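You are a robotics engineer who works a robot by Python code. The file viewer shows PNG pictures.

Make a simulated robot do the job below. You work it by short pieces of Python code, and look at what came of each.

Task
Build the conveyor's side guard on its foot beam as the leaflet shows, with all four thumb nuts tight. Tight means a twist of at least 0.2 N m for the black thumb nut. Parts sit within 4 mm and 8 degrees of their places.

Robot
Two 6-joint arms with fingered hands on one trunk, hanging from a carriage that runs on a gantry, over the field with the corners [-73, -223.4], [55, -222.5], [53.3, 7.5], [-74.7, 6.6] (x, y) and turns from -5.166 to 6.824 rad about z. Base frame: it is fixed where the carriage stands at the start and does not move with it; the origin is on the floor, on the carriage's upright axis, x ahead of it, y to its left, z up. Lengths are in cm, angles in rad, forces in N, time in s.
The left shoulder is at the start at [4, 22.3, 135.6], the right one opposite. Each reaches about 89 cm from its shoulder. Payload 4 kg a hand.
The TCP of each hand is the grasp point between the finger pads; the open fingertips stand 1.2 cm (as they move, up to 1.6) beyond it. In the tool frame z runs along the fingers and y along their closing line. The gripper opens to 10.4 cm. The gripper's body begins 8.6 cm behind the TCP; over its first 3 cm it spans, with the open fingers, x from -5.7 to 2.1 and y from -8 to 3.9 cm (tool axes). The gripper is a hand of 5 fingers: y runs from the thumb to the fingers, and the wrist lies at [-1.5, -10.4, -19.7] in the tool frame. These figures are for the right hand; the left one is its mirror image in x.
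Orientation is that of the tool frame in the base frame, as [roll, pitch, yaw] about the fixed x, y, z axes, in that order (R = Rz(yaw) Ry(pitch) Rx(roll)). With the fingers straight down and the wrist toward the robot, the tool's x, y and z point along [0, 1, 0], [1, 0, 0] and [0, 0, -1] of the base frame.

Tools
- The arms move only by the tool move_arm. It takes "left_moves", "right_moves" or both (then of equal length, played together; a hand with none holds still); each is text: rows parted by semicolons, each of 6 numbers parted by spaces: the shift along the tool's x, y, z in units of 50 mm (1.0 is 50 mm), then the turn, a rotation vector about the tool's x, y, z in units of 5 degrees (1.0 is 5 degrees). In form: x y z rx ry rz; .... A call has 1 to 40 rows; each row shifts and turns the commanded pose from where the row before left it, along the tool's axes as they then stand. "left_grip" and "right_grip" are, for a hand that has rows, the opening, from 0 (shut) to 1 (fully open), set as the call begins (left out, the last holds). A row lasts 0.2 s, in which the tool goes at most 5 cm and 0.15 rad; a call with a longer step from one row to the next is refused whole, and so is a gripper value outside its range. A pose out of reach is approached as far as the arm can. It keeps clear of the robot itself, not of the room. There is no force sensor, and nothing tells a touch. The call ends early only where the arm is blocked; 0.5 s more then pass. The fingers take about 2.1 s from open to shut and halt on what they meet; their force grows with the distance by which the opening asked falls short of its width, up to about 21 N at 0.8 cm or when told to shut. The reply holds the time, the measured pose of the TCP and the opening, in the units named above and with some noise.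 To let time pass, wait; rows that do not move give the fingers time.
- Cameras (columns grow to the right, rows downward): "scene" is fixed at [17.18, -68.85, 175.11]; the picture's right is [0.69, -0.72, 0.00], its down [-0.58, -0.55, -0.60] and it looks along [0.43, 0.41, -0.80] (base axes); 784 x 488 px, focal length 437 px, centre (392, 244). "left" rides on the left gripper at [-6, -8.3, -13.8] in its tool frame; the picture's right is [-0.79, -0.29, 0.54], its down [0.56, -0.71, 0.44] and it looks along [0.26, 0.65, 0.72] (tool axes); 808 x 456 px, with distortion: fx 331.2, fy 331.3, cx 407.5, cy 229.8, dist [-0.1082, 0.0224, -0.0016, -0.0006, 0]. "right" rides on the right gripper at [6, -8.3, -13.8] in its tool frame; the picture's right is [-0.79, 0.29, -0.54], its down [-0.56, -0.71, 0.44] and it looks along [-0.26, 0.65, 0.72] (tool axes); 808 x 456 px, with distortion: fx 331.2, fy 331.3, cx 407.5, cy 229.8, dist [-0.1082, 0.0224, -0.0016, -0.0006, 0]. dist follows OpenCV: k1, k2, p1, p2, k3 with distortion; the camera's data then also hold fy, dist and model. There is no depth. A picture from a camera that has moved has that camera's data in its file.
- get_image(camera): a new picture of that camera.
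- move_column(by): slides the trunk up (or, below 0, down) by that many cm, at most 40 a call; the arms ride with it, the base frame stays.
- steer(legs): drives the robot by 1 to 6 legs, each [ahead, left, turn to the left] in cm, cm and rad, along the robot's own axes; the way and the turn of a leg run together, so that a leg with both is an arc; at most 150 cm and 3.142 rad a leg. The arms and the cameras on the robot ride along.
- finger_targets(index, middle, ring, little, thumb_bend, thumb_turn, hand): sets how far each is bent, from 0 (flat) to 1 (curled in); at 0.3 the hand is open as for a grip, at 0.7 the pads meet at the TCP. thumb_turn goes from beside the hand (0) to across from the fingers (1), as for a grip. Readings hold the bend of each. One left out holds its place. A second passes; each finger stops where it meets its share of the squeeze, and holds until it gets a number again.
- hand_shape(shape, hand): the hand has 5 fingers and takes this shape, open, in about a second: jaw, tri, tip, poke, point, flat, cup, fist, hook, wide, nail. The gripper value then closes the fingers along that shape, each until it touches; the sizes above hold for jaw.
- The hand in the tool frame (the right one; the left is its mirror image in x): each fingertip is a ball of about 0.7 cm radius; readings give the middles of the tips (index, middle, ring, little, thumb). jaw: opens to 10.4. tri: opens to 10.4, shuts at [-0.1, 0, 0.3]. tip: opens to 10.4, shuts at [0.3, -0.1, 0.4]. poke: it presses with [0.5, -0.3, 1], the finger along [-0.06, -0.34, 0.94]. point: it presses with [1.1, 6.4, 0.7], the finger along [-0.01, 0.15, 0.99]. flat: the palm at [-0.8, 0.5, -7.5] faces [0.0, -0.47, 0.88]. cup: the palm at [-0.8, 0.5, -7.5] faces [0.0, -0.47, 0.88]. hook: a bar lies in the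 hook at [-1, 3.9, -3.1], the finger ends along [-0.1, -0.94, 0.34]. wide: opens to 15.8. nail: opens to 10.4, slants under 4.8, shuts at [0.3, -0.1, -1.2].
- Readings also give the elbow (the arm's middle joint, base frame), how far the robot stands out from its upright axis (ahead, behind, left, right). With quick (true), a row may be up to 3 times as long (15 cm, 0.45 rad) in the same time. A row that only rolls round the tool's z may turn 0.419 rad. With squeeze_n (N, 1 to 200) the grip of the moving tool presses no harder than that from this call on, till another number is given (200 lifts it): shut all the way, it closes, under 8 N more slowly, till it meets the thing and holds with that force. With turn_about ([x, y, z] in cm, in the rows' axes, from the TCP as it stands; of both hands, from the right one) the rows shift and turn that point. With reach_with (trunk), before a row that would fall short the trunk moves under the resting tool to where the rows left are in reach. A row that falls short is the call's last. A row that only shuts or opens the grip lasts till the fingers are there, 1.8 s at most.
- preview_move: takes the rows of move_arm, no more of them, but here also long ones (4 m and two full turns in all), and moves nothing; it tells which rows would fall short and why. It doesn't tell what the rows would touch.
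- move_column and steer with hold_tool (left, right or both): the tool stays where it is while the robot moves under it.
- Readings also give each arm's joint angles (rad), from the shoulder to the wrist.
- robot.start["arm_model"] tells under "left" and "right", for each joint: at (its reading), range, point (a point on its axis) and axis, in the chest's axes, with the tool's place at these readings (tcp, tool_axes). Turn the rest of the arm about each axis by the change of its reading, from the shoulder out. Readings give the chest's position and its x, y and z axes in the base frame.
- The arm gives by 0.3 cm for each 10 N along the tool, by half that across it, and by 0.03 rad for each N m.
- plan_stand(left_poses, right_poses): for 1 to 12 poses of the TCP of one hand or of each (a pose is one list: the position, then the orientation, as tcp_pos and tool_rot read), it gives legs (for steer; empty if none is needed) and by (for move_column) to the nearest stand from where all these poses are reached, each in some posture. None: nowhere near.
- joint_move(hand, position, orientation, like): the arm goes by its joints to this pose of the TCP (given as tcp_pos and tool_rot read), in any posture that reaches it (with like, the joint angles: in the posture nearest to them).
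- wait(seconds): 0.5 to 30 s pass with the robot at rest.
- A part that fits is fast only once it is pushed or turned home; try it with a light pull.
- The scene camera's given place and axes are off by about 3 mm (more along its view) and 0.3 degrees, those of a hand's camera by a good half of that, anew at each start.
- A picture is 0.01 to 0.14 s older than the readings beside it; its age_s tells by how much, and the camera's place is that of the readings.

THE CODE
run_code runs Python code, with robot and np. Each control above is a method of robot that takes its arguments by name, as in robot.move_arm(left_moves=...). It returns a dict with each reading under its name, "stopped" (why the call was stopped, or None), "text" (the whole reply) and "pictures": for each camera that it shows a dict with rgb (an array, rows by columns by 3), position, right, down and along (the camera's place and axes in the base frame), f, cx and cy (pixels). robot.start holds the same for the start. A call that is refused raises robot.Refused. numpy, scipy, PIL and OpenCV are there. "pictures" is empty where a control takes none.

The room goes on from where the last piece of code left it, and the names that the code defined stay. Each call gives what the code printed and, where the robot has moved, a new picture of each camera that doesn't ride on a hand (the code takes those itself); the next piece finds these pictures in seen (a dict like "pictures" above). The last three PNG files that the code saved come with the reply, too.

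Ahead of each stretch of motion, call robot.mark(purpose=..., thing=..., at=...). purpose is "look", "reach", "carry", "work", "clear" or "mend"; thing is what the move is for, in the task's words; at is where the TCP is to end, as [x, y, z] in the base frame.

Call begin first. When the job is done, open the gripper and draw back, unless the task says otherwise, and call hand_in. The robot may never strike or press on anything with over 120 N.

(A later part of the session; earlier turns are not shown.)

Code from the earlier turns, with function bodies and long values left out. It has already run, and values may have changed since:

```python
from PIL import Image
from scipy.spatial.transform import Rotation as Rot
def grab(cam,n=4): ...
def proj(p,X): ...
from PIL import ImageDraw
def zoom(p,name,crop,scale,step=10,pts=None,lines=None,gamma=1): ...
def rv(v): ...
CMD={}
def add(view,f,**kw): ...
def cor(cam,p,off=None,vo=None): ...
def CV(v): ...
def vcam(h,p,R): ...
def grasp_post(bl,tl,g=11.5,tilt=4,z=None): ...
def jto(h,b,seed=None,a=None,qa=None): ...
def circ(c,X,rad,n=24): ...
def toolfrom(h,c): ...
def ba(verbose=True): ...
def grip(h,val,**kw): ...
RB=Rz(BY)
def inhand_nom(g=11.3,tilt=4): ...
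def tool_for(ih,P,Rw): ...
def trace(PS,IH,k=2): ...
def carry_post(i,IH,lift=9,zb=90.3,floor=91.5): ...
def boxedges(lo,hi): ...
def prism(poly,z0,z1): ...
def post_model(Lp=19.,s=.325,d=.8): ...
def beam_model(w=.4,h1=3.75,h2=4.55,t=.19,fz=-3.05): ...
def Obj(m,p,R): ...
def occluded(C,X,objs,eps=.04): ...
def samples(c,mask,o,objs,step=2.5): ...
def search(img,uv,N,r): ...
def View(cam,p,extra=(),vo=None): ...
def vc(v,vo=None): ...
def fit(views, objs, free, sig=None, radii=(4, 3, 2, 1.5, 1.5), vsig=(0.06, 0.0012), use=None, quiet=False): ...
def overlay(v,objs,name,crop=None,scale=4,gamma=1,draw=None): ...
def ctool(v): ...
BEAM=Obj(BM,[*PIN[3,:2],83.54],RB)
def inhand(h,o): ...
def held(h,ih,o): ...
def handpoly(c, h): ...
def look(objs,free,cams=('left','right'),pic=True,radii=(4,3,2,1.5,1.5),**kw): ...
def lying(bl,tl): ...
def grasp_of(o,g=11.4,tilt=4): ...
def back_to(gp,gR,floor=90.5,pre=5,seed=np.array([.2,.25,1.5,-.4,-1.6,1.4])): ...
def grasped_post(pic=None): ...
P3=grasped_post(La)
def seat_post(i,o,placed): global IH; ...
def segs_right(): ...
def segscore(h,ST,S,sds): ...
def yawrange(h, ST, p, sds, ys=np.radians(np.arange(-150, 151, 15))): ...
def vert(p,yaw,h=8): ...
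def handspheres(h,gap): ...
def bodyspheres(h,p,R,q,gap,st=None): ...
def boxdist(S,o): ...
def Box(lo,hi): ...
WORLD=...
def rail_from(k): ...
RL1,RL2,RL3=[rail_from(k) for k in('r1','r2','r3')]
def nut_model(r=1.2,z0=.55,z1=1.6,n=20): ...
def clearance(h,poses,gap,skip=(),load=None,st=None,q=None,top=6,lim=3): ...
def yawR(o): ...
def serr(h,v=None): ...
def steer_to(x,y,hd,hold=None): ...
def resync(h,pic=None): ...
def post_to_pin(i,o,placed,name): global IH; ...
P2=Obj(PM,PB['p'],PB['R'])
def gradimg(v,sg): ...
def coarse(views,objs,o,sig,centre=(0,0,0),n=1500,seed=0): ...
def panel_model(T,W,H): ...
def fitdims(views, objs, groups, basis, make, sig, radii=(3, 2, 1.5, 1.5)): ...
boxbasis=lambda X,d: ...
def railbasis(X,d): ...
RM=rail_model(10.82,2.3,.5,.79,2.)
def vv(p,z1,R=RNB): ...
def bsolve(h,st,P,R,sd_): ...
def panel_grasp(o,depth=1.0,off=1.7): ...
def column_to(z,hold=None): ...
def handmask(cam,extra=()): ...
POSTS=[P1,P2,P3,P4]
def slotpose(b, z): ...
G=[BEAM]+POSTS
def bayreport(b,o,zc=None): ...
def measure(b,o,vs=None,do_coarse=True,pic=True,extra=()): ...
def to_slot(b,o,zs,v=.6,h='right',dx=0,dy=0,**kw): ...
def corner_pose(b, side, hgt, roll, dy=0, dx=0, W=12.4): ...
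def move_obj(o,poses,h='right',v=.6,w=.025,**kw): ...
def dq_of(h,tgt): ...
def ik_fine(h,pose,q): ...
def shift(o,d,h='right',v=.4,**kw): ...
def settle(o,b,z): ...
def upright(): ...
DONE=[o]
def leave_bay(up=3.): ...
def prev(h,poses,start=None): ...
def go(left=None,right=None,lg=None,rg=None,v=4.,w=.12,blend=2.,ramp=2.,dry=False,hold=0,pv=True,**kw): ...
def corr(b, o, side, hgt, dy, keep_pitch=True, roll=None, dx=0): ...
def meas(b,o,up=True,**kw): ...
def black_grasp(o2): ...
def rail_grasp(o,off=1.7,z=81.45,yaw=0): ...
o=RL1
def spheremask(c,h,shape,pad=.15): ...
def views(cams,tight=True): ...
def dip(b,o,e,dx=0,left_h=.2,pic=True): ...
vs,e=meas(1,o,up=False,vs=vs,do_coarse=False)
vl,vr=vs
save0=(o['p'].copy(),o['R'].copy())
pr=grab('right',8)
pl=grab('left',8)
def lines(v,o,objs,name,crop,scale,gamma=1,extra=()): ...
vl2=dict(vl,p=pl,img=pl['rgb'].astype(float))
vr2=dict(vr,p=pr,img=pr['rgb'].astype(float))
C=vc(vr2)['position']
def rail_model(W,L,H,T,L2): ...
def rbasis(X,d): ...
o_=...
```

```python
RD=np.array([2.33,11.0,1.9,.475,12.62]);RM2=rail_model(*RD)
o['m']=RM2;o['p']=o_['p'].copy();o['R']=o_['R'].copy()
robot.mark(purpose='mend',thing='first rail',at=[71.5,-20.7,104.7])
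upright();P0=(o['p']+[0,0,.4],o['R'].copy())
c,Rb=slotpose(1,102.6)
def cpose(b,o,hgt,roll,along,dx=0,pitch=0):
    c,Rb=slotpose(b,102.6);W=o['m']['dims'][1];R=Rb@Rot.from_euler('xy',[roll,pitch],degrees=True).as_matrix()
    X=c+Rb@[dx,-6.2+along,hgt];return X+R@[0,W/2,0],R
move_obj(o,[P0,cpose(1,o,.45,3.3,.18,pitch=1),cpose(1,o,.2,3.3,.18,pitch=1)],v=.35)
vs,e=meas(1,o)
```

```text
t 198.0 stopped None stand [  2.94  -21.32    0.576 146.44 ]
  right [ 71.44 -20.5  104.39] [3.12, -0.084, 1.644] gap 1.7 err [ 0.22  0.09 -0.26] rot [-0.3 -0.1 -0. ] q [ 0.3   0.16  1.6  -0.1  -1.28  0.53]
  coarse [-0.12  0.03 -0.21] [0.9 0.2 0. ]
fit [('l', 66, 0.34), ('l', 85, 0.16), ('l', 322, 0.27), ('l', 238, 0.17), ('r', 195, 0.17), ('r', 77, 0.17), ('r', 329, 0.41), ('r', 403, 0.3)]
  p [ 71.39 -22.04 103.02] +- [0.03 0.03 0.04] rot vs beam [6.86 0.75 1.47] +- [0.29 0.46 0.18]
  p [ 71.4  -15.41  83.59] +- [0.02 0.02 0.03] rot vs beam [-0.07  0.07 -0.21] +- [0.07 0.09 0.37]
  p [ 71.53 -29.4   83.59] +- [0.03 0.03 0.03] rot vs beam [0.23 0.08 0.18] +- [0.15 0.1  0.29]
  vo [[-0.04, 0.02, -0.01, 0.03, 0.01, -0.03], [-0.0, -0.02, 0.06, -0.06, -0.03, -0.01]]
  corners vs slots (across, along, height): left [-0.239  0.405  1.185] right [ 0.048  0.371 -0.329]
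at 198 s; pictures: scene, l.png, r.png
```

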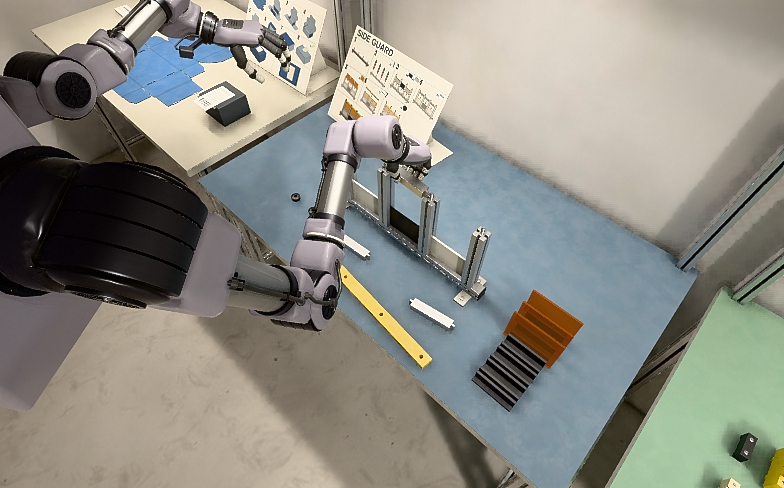

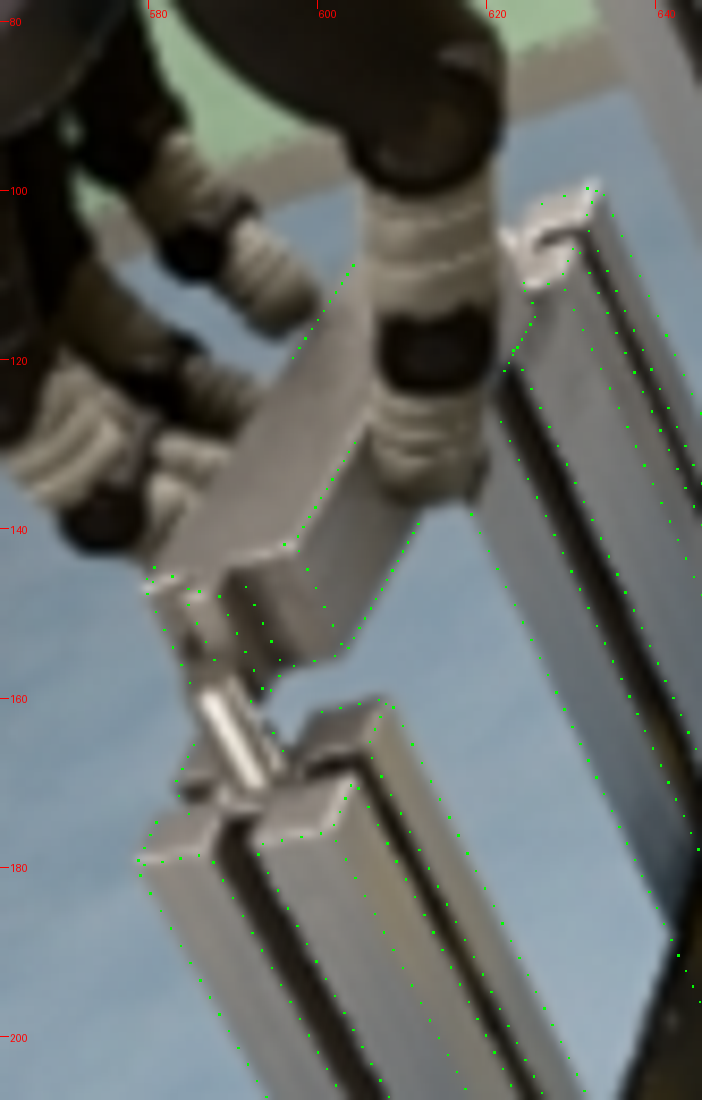

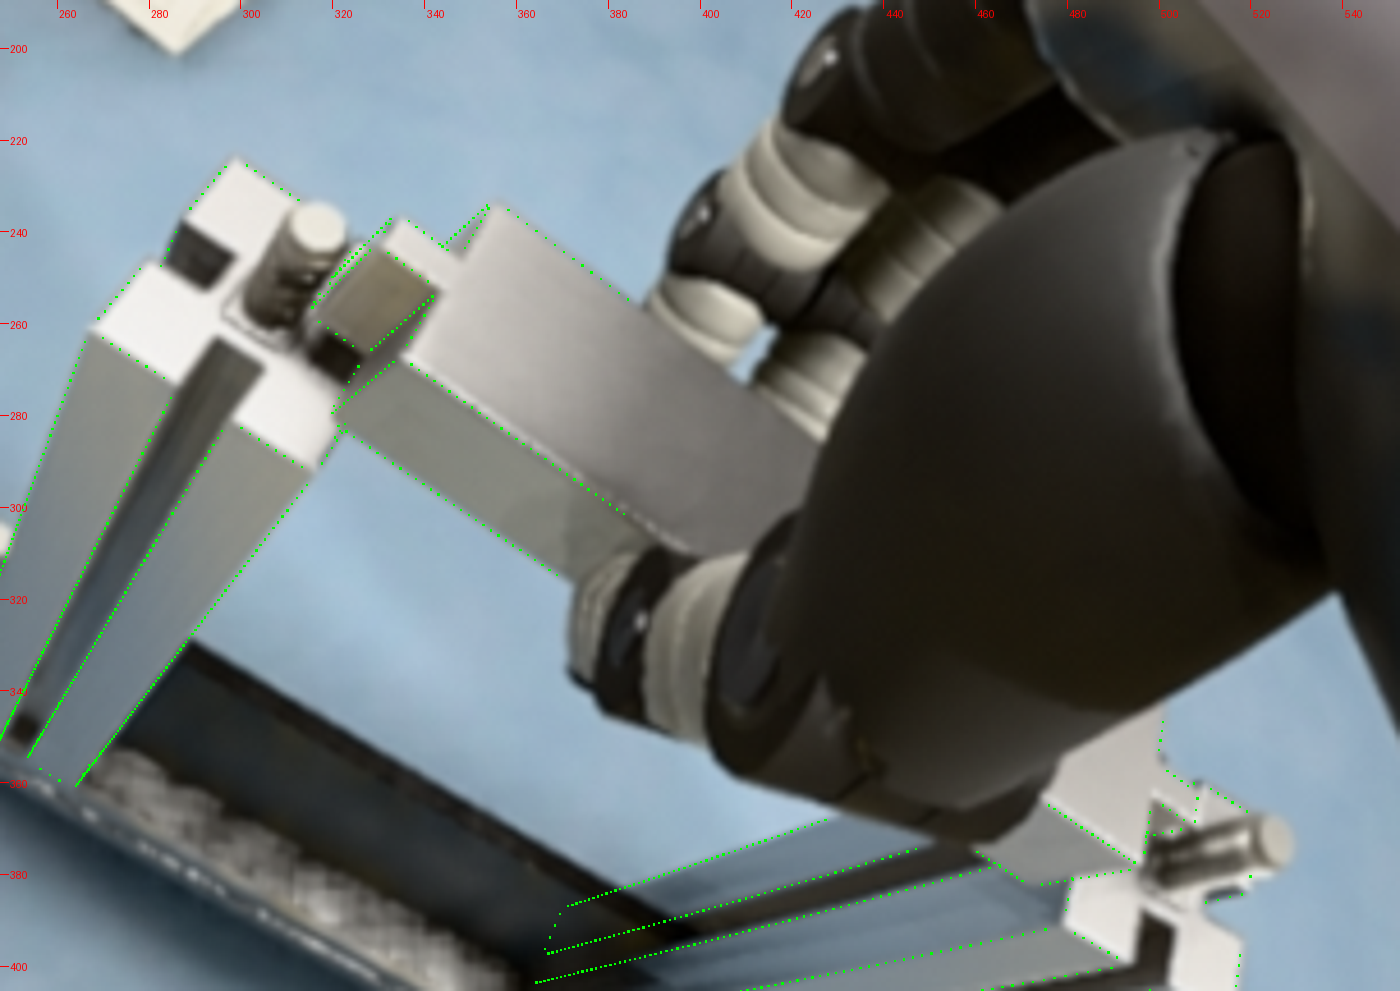

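```python
robot.mark(purpose='carry',thing='first rail',at=[71.5,-20.7,92.1])
upright()
move_obj(o,[cpose(1,o,-.42,4.5,.0,dx=.02,pitch=.75),cpose(1,o,-.42,3.3,-.24,dx=.01,pitch=.75)],v=.35)
vs,e=meas(1,o)
```

```text
t 199.2 stopped None stand [  2.94  -21.32    0.576 146.44 ]
  right [ 71.53 -20.81 103.97] [3.124, -0.023, 1.624] gap 1.67 err [ 0.17  0.19 -0.1 ] rot [-0.2 -0.1  0.3] q [ 0.32  0.13  1.56 -0.17 -1.3   0.52]
  coarse [-0.05  0.09 -0.01] [-0.6 -1.5  0.1]
fit [('l', 70, 0.4), ('l', 83, 0.14), ('l', 322, 0.25), ('l', 238, 0.18), ('r', 194, 0.19), ('r', 73, 0.18), ('r', 352, 0.42), ('r', 418, 0.28)]
  p [ 71.46 -22.54 102.49] +- [0.03 0.03 0.04] rot vs beam [ 1.98  0.85 -0.29] +- [0.29 0.45 0.19]
  p [ 71.4  -15.42  83.58] +- [0.02 0.02 0.03] rot vs beam [-0.08  0.05 -0.47] +- [0.07 0.09 0.35]
  p [ 71.55 -29.39  83.6 ] +- [0.02 0.03 0.03] rot vs beam [0.38 0.   0.12] +- [0.17 0.1  0.28]
  vo [[-0.02, 0.02, -0.01, 0.04, 0.02, -0.03], [0.02, 0.03, -0.04, 0.04, -0.01, 0.01]]
  corners vs slots (across, along, height): left [ 0.032 -0.04   0.132] right [-0.066 -0.13  -0.328]
at 199 s; pictures: scene, l.png, r.png
```

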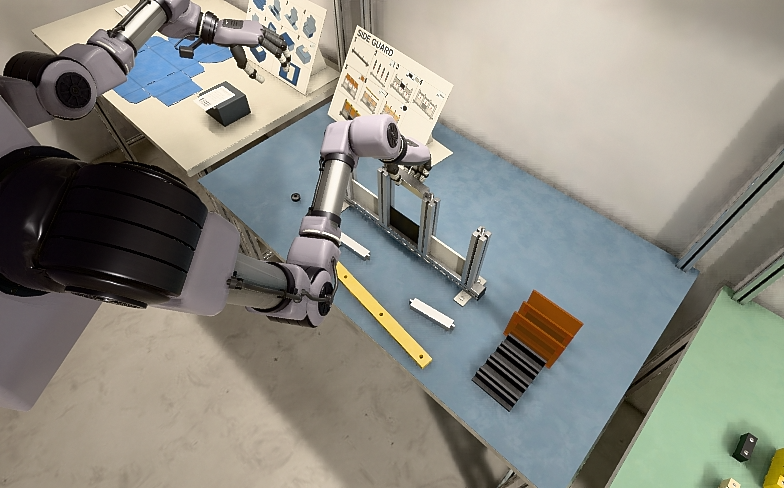

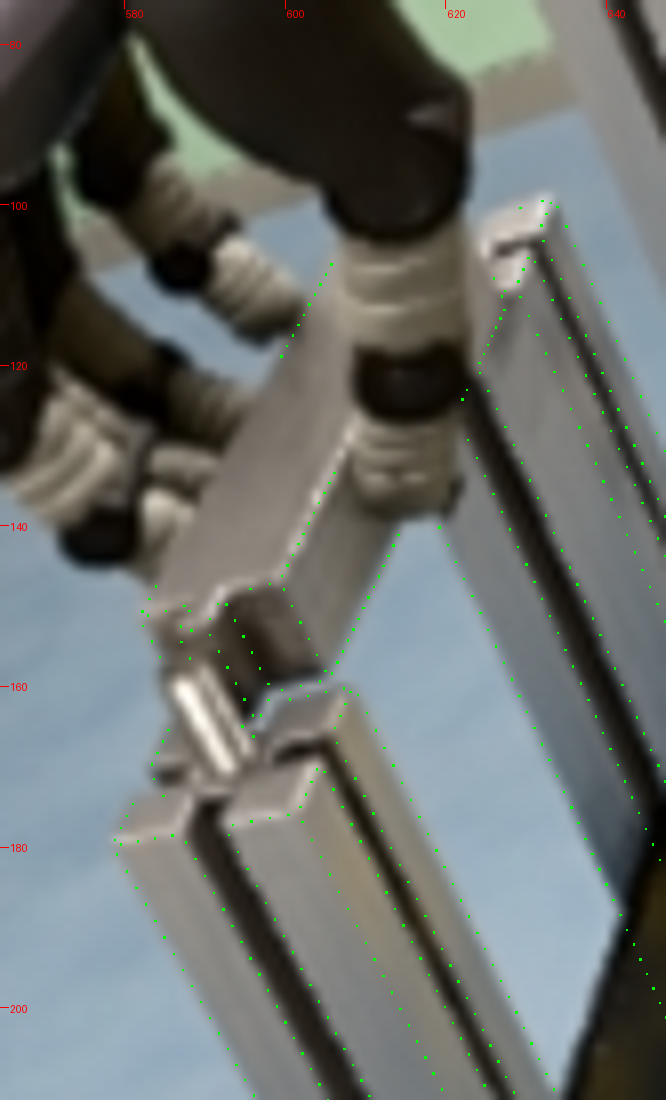

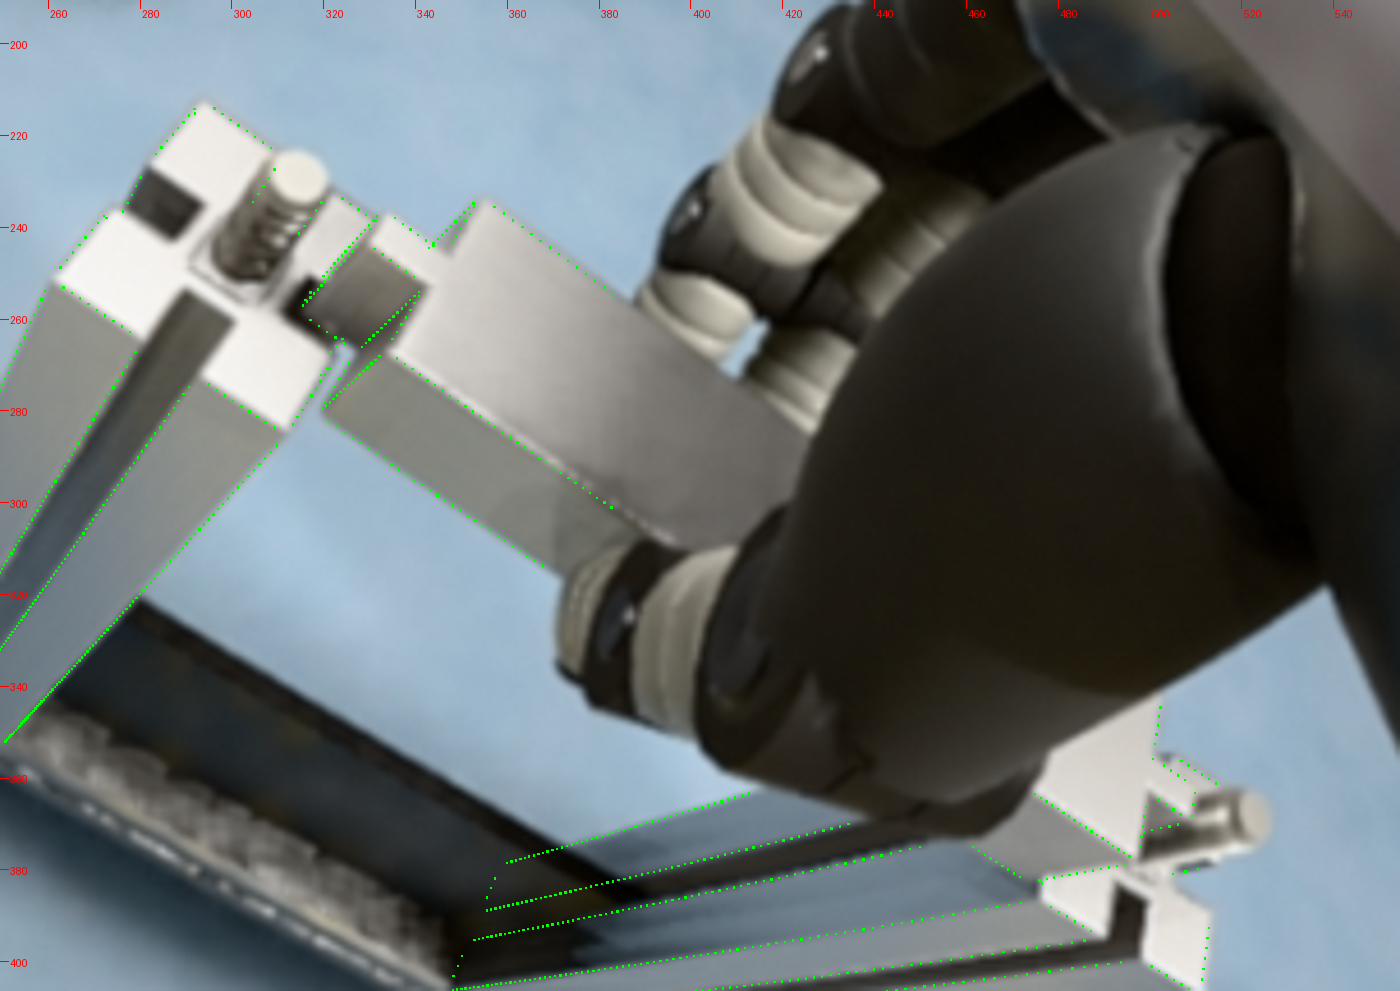

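```python
shift(o,np.array([-.025,-.02,-.6]),v=.25)
vs,e=meas(1,o)
```

```text
dq mrad [ -5.3  -1.2 -12.4  -2.3  17.3   3.9]
t 200.4 stopped None stand [  2.94  -21.32    0.576 146.44 ]
  right [ 71.41 -20.91 103.36] [3.124, -0.023, 1.624] gap 1.67 err [ 0.08  0.11 -0.11] rot [-0.2 -0.1  0.3] q [ 0.32  0.13  1.55 -0.18 -1.28  0.53]
  coarse [-0.11 -0.1   0.03] [0.9 0.5 0.3]
fit [('l', 54, 0.36), ('l', 86, 0.16), ('l', 316, 0.25), ('l', 232, 0.17), ('r', 190, 0.18), ('r', 76, 0.23), ('r', 359, 0.4), ('r', 416, 0.28)]
  p [ 71.48 -22.6  101.86] +- [0.03 0.03 0.04] rot vs beam [ 2.1   0.87 -0.29] +- [0.31 0.47 0.19]
  p [ 71.4  -15.42  83.58] +- [0.02 0.02 0.02] rot vs beam [-0.13 -0.01 -0.63] +- [0.07 0.09 0.35]
  p [ 71.54 -29.4   83.6 ] +- [0.02 0.03 0.03] rot vs beam [ 0.62 -0.01  0.12] +- [0.17 0.1  0.27]
  vo [[-0.0, 0.02, -0.01, 0.03, 0.01, -0.03], [0.01, -0.11, -0.01, -0.05, -0.0, -0.07]]
  corners vs slots (across, along, height): left [ 0.067 -0.116 -0.491] right [-0.044 -0.109 -0.977]
at 200 s; pictures: scene, l.png, r.png
```

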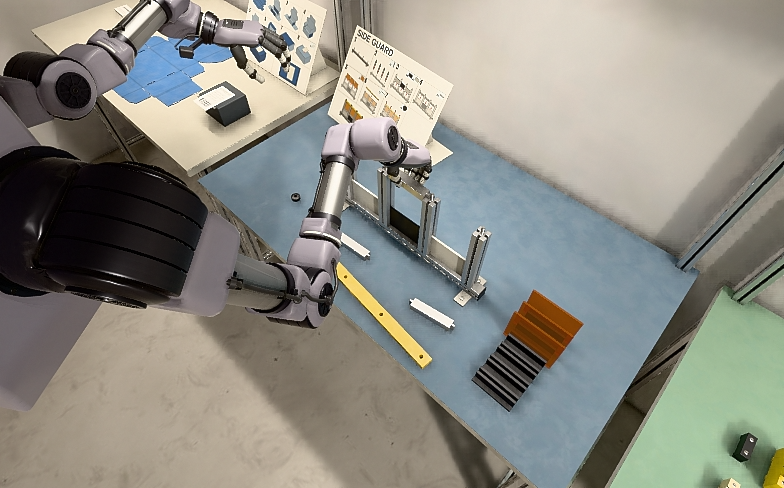

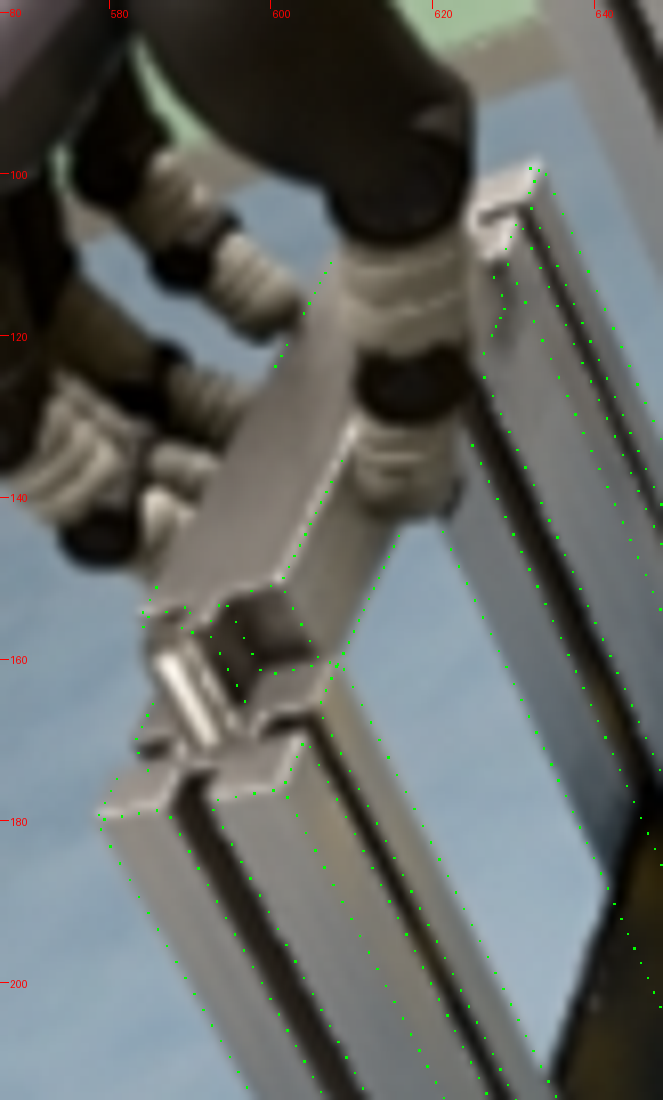

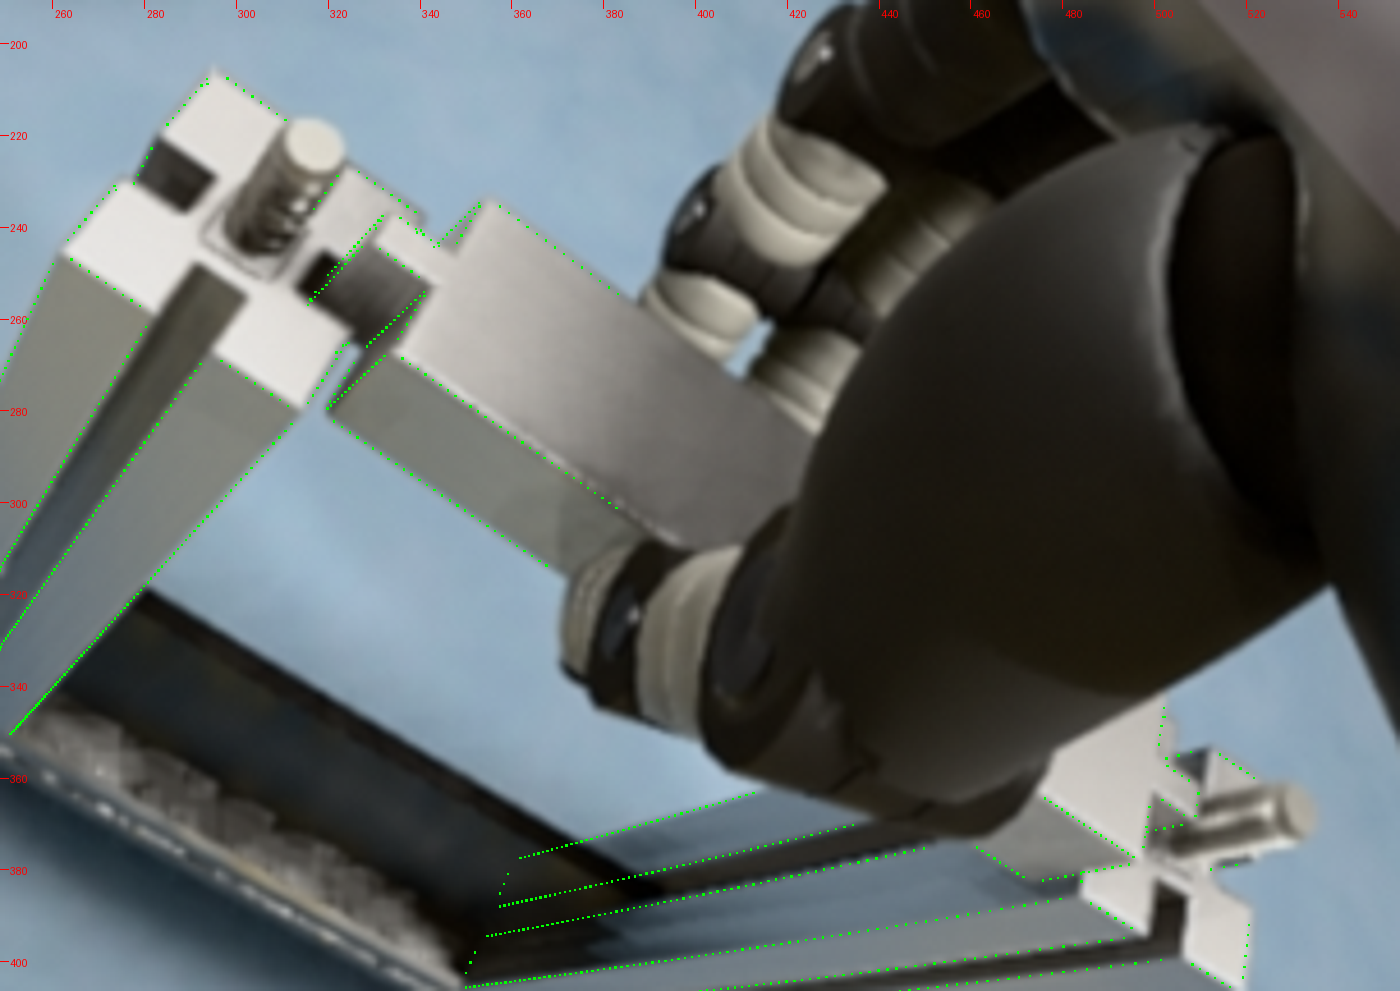

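```python
upright();c,Rb=slotpose(1,102.6)
move_obj(o,[(np.r_[c[:2],100.9],Rb@rv([np.radians(.3),0,0])),(np.r_[c[:2],99.],Rb)],v=.6)
vs,e=meas(1,o)
```

```text
t 202.1 stopped None stand [  2.94  -21.33    0.576 146.44 ]
  right [ 71.42 -20.61 100.2 ] [3.114, 0.009, 1.631] gap 1.67 err [ 0.12  0.17 -0.35] rot [0.1 0.1 0.4] q [ 0.31  0.1   1.46 -0.24 -1.18  0.53]
  coarse [-0.04  0.14  0.08] [ 0.2 -0.5  0.2]
fit [('l', 25, 0.26), ('l', 85, 0.16), ('l', 313, 0.25), ('l', 183, 0.16), ('r', 104, 0.07), ('r', 77, 0.2), ('r', 408, 0.35), ('r', 430, 0.26)]
  p [ 71.37 -22.11  99.25] +- [0.07 0.16 0.11] rot vs beam [ 0.23 -0.19  0.1 ] +- [1.28 0.47 0.79]
  p [ 71.4  -15.41  83.58] +- [0.02 0.02 0.02] rot vs beam [-0.13  0.17 -0.61] +- [0.07 0.09 0.28]
  p [ 71.55 -29.4   83.6 ] +- [0.02 0.03 0.03] rot vs beam [0.18 0.04 0.2 ] +- [0.15 0.1  0.25]
  vo [[-0.04, 0.01, -0.01, 0.05, 0.01, -0.01], [-0.01, -0.02, 0.0, -0.04, -0.02, -0.06]]
  corners vs slots (across, along, height): left [-0.129  0.379 -3.307] right [-0.122  0.231 -3.384]
at 202 s; pictures: scene, l.png, r.png
```

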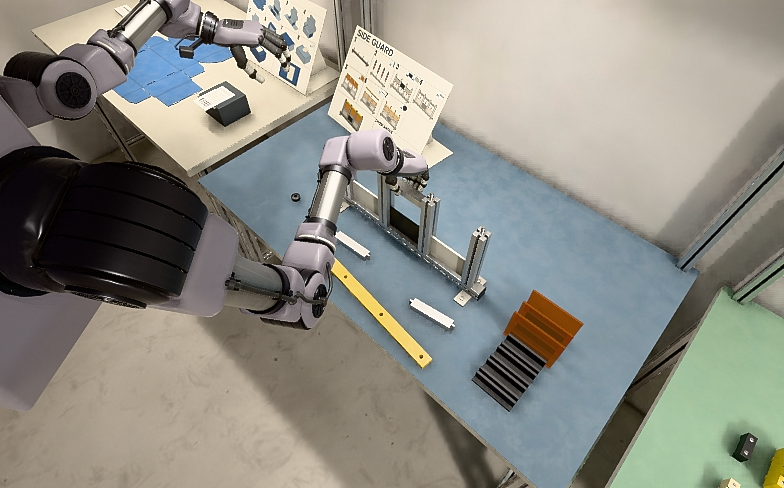

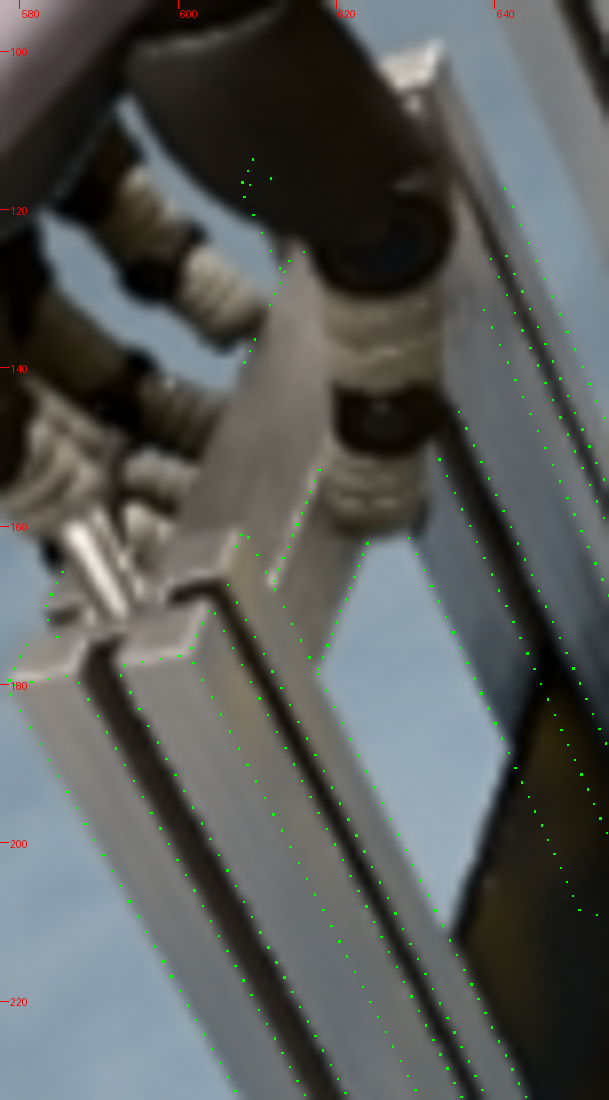

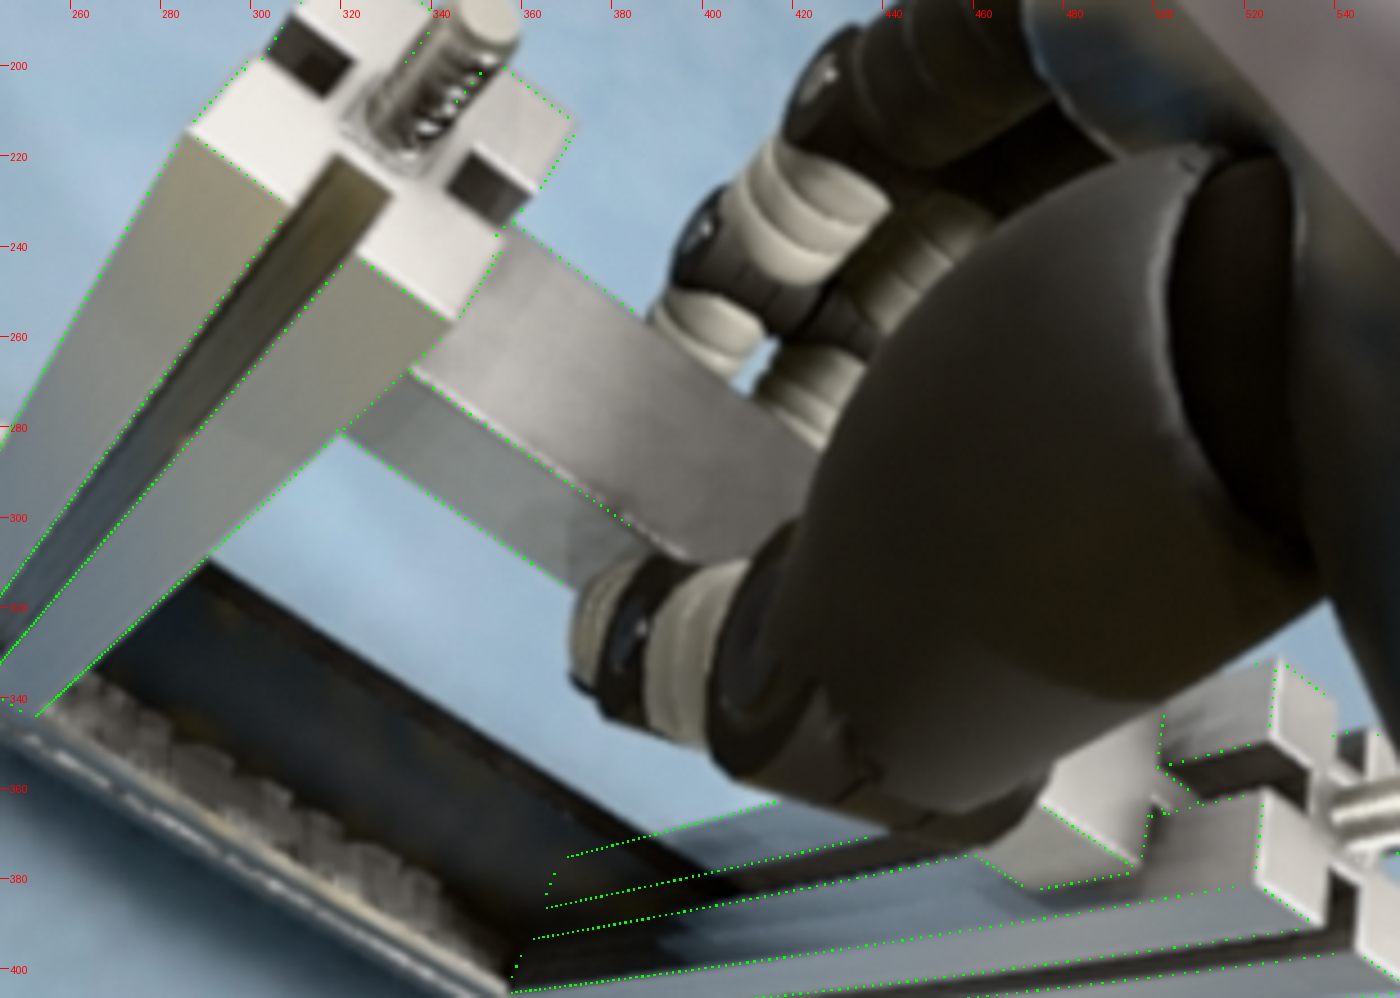

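```python
o['p']=np.r_[c[:2],99.];o['R']=Rb.copy();upright()
ih=inhand('right',o);PS=go(right=[tool_for(ih,np.r_[c[:2],90.62],Rb)],dry=True,v=1.2);clearance('right',PS['right'],1.8)
move_obj(o,[(np.r_[c[:2],90.62],Rb)],v=1.2)
vs=views(('left','right'));objs=G+DONE+[o]
for v in vs:
    pts=np.atleast_2d(proj(vc(v),[o['p']+o['R']@[0,s*8.5,z] for s in(-1,1) for z in(-4,4)]));lo=np.maximum(pts.min(0)-15,0).astype(int);hi=np.minimum(pts.max(0)+15,[808,456]).astype(int)
    overlay(v,objs,v['cam'][0]+'.png',(*lo,*hi),min(9,1400/(hi[0]-lo[0]),1100/(hi[1]-lo[1])),draw=[o]+POSTS[1:3])
```

```text
right n 9 margin 0.49 smin 0.38 dq 0.04 q [ 0.3   0.09  1.2  -0.3  -0.92  0.63]
  preview: every row is in reach
right fingertips at the last pose, as now bent (base frame): [[73.1, -20.0, 91.7], [73.1, -21.7, 91.7], [73.2, -23.3, 92.2], [72.8, -25.2, 93.3], [69.8, -20.8, 91.7]]
  clearance: [('low2', 'tip', 1.0, 8), ('post2', 'finger', 1.5, 6), ('post2', 'palm', 1.5, 6), ('post3', 'finger', 1.6, 6), ('post3', 'palm', 1.6, 6), ('post3', 'tip', 1.8, 1)]
t 204.2 stopped None stand [  2.94  -21.32    0.576 146.44 ]
  right [ 71.44 -20.79  91.86] [3.114, 0.009, 1.631] gap 1.67 err [ 0.14 -0.01 -0.31] rot [0.1 0.1 0.4] q [ 0.3   0.09  1.19 -0.29 -0.92  0.62]
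at 204 s; pictures: scene, l.png, r.png
```

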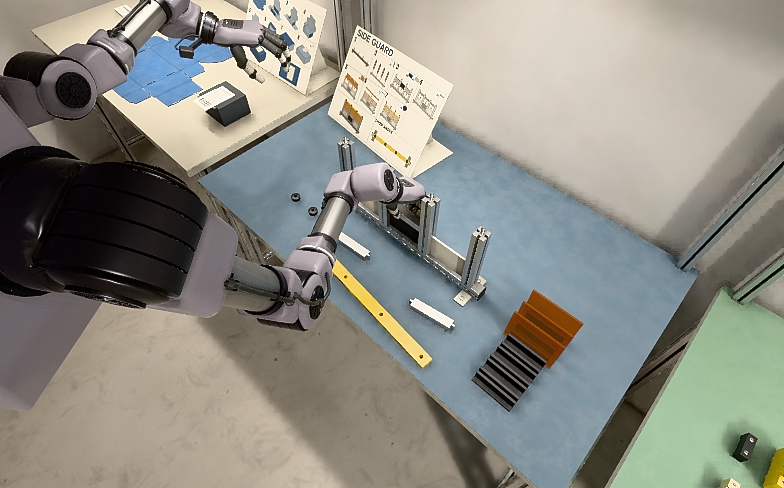

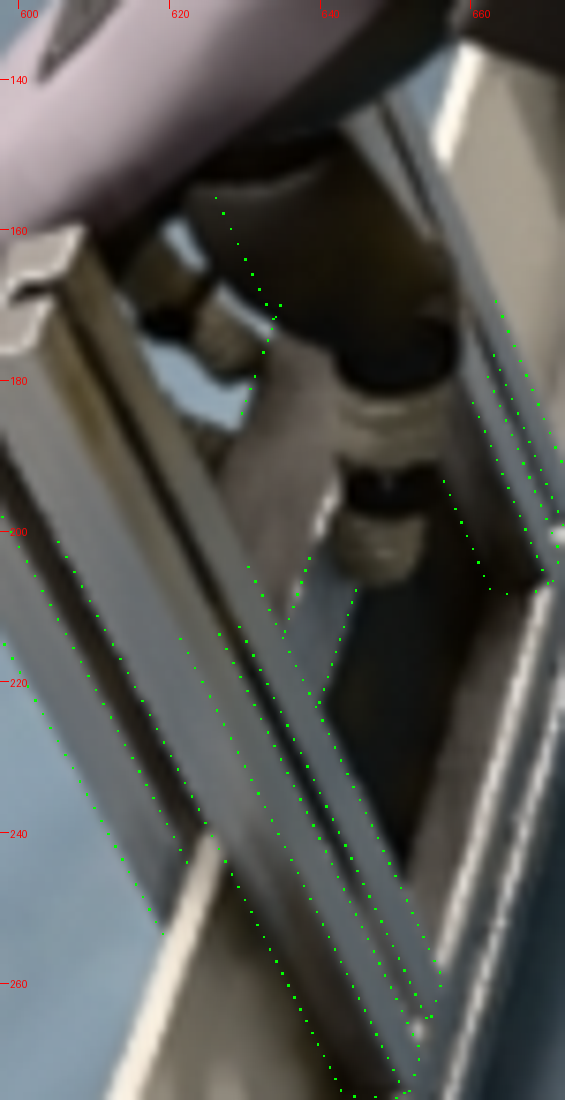

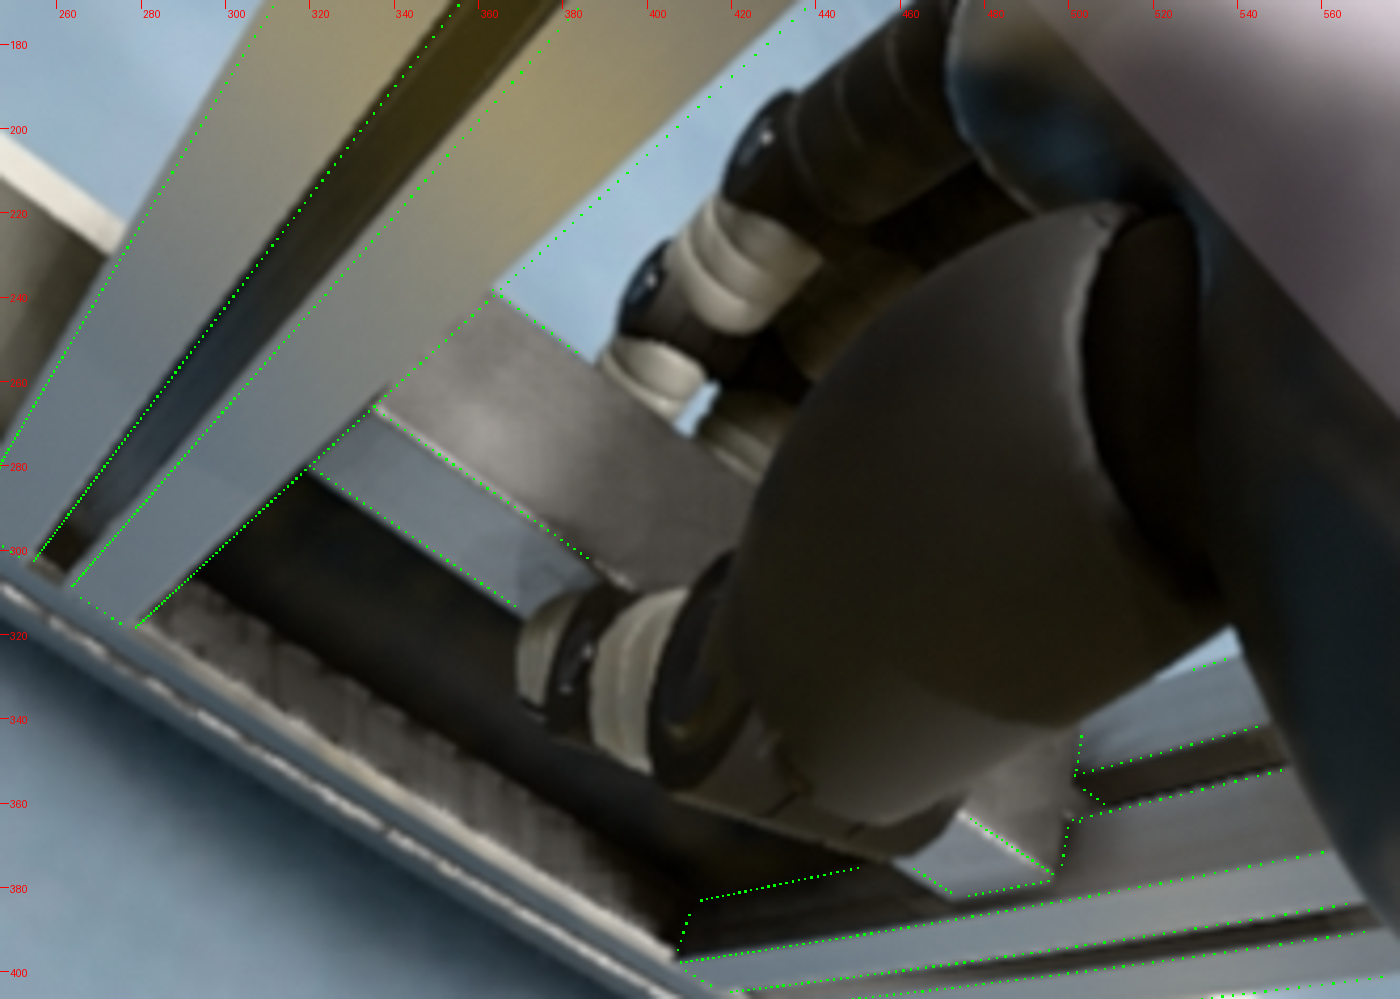

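```python
settle(o,1,90.62);DONE.append(o);WORLD['mid2']=o
for x in (RL2,RL3): x['m']=RM2
o=RL2;g=rail_grasp(o,z=81.55,yaw=2)
p,R=CMD['right']
W=[(p+[0,0,3.2],R),(p+[-8.5,-1,3.8],R),(g[0]+[0,2,8],g[1]),(g[0]+[0,0,3.4],g[1])]
PS=go(right=W,dry=True,v=3.2);clearance('right',PS['right'],4.2)
r=prev('right',PS['right'])
if 'every row is in reach' in r['text']:
    robot.mark(purpose='clear',thing='first rail',at=(p+[-8.5,-1,3.8]).tolist())
    grip('right',.43)
    robot.mark(purpose='reach',thing='second rail',at=g[0].tolist())
    go(right=W,v=3.2)
    vs=views(('right','left'));objs=G+DONE+[RL2,RL3]
    fit(vs,objs,[RL2,RL3],use=[RL2,RL3,BEAM]+POSTS,sig=[.3,.3,.03,.003,.003,.05],radii=(3,2,1.5,1.5));overlay(vs[0],objs,'r.png',(260,200,560,456),4,draw=[RL2]);overlay(vs[1],objs,'l.png',(560,60,800,360),4,draw=[RL2,RL3,RL1])
    VS_r2=vs
```

```text
right n 13 margin 0.44 smin 0.34 dq 0.13 q [-0.29  0.42  1.52  0.08 -0.65  0.57]
  preview: every row is in reach
right fingertips at the last pose, as now bent (base frame): [[60.9, -39.3, 84.4], [61.2, -41.0, 84.4], [61.5, -42.7, 84.9], [61.4, -44.5, 86.0], [57.7, -40.7, 84.5]]
  clearance: [('mid2', 'tip', 0.7, 0), ('post3', 'finger', 1.1, 2), ('post3', 'tip', 1.1, 2), ('post2', 'finger', 1.5, 0), ('post2', 'palm', 1.5, 0), ('post3', 'palm', 1.6, 0)]
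  preview: every row is in reach
right fingertips at the last pose, as now bent (base frame): [[60.9, -39.3, 84.4], [61.2, -41.0, 84.4], [61.5, -42.7, 84.9], [61.4, -44.5, 86.0], [57.7, -40.7, 84.5]]
t 205.7 stopped None stand [  2.94  -21.33    0.576 146.44 ]
  right [ 71.4  -20.81  91.84] [3.114, 0.009, 1.631] gap 4.35 err [ 0.1  -0.03 -0.33] rot [0.1 0.1 0.4] q [ 0.3   0.09  1.19 -0.3  -0.92  0.62]
  tips [[0.85, 2.97, 0.42], [-1.02, 3.01, 0.43], [-2.79, 2.99, 0.0], [-4.91, 2.97, -1.21], [0.01, -2.99, 0.27]] bend [0.52, 0.52, 0.53, 0.53, 0.53, 1.0]
t 208.7 stopped None stand [  2.94  -21.32    0.576 146.44 ]
  right [ 59.29 -40.35  84.7 ] [3.138, -0.002, 1.774] gap 4.45 err [ 0.1  -0.02 -0.25] rot [ 0.2 -0.2  0.1] q [-0.29  0.42  1.51  0.08 -0.64  0.57]
fit [('r', 150, 0.34), ('r', 102, 0.2), ('r', 211, 0.55), ('r', 343, 0.38), ('l', 96, 0.25), ('l', 127, 0.23), ('l', 89, 0.18), ('l', 366, 0.24), ('l', 296, 0.29), ('l', 240, 0.19), ('l', 213, 0.3)]
  p [ 59.52 -42.1   80.02] +- [0.02 0.02 0.03] rot vs beam [0.01 0.04 8.89] +- [0.16 0.17 0.19]
  p [ 60.29 -13.22  79.96] +- [0.02 0.03 0.02] rot vs beam [-0.07  0.13  4.02] +- [0.16 0.17 0.17]
  vo [[-0.04, 0.02, 0.03, 0.06, -0.05, 0.08], [0.03, -0.02, -0.04, 0.06, 0.09, -0.03]]
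at 209 s; pictures: scene, r.png, l.png
```

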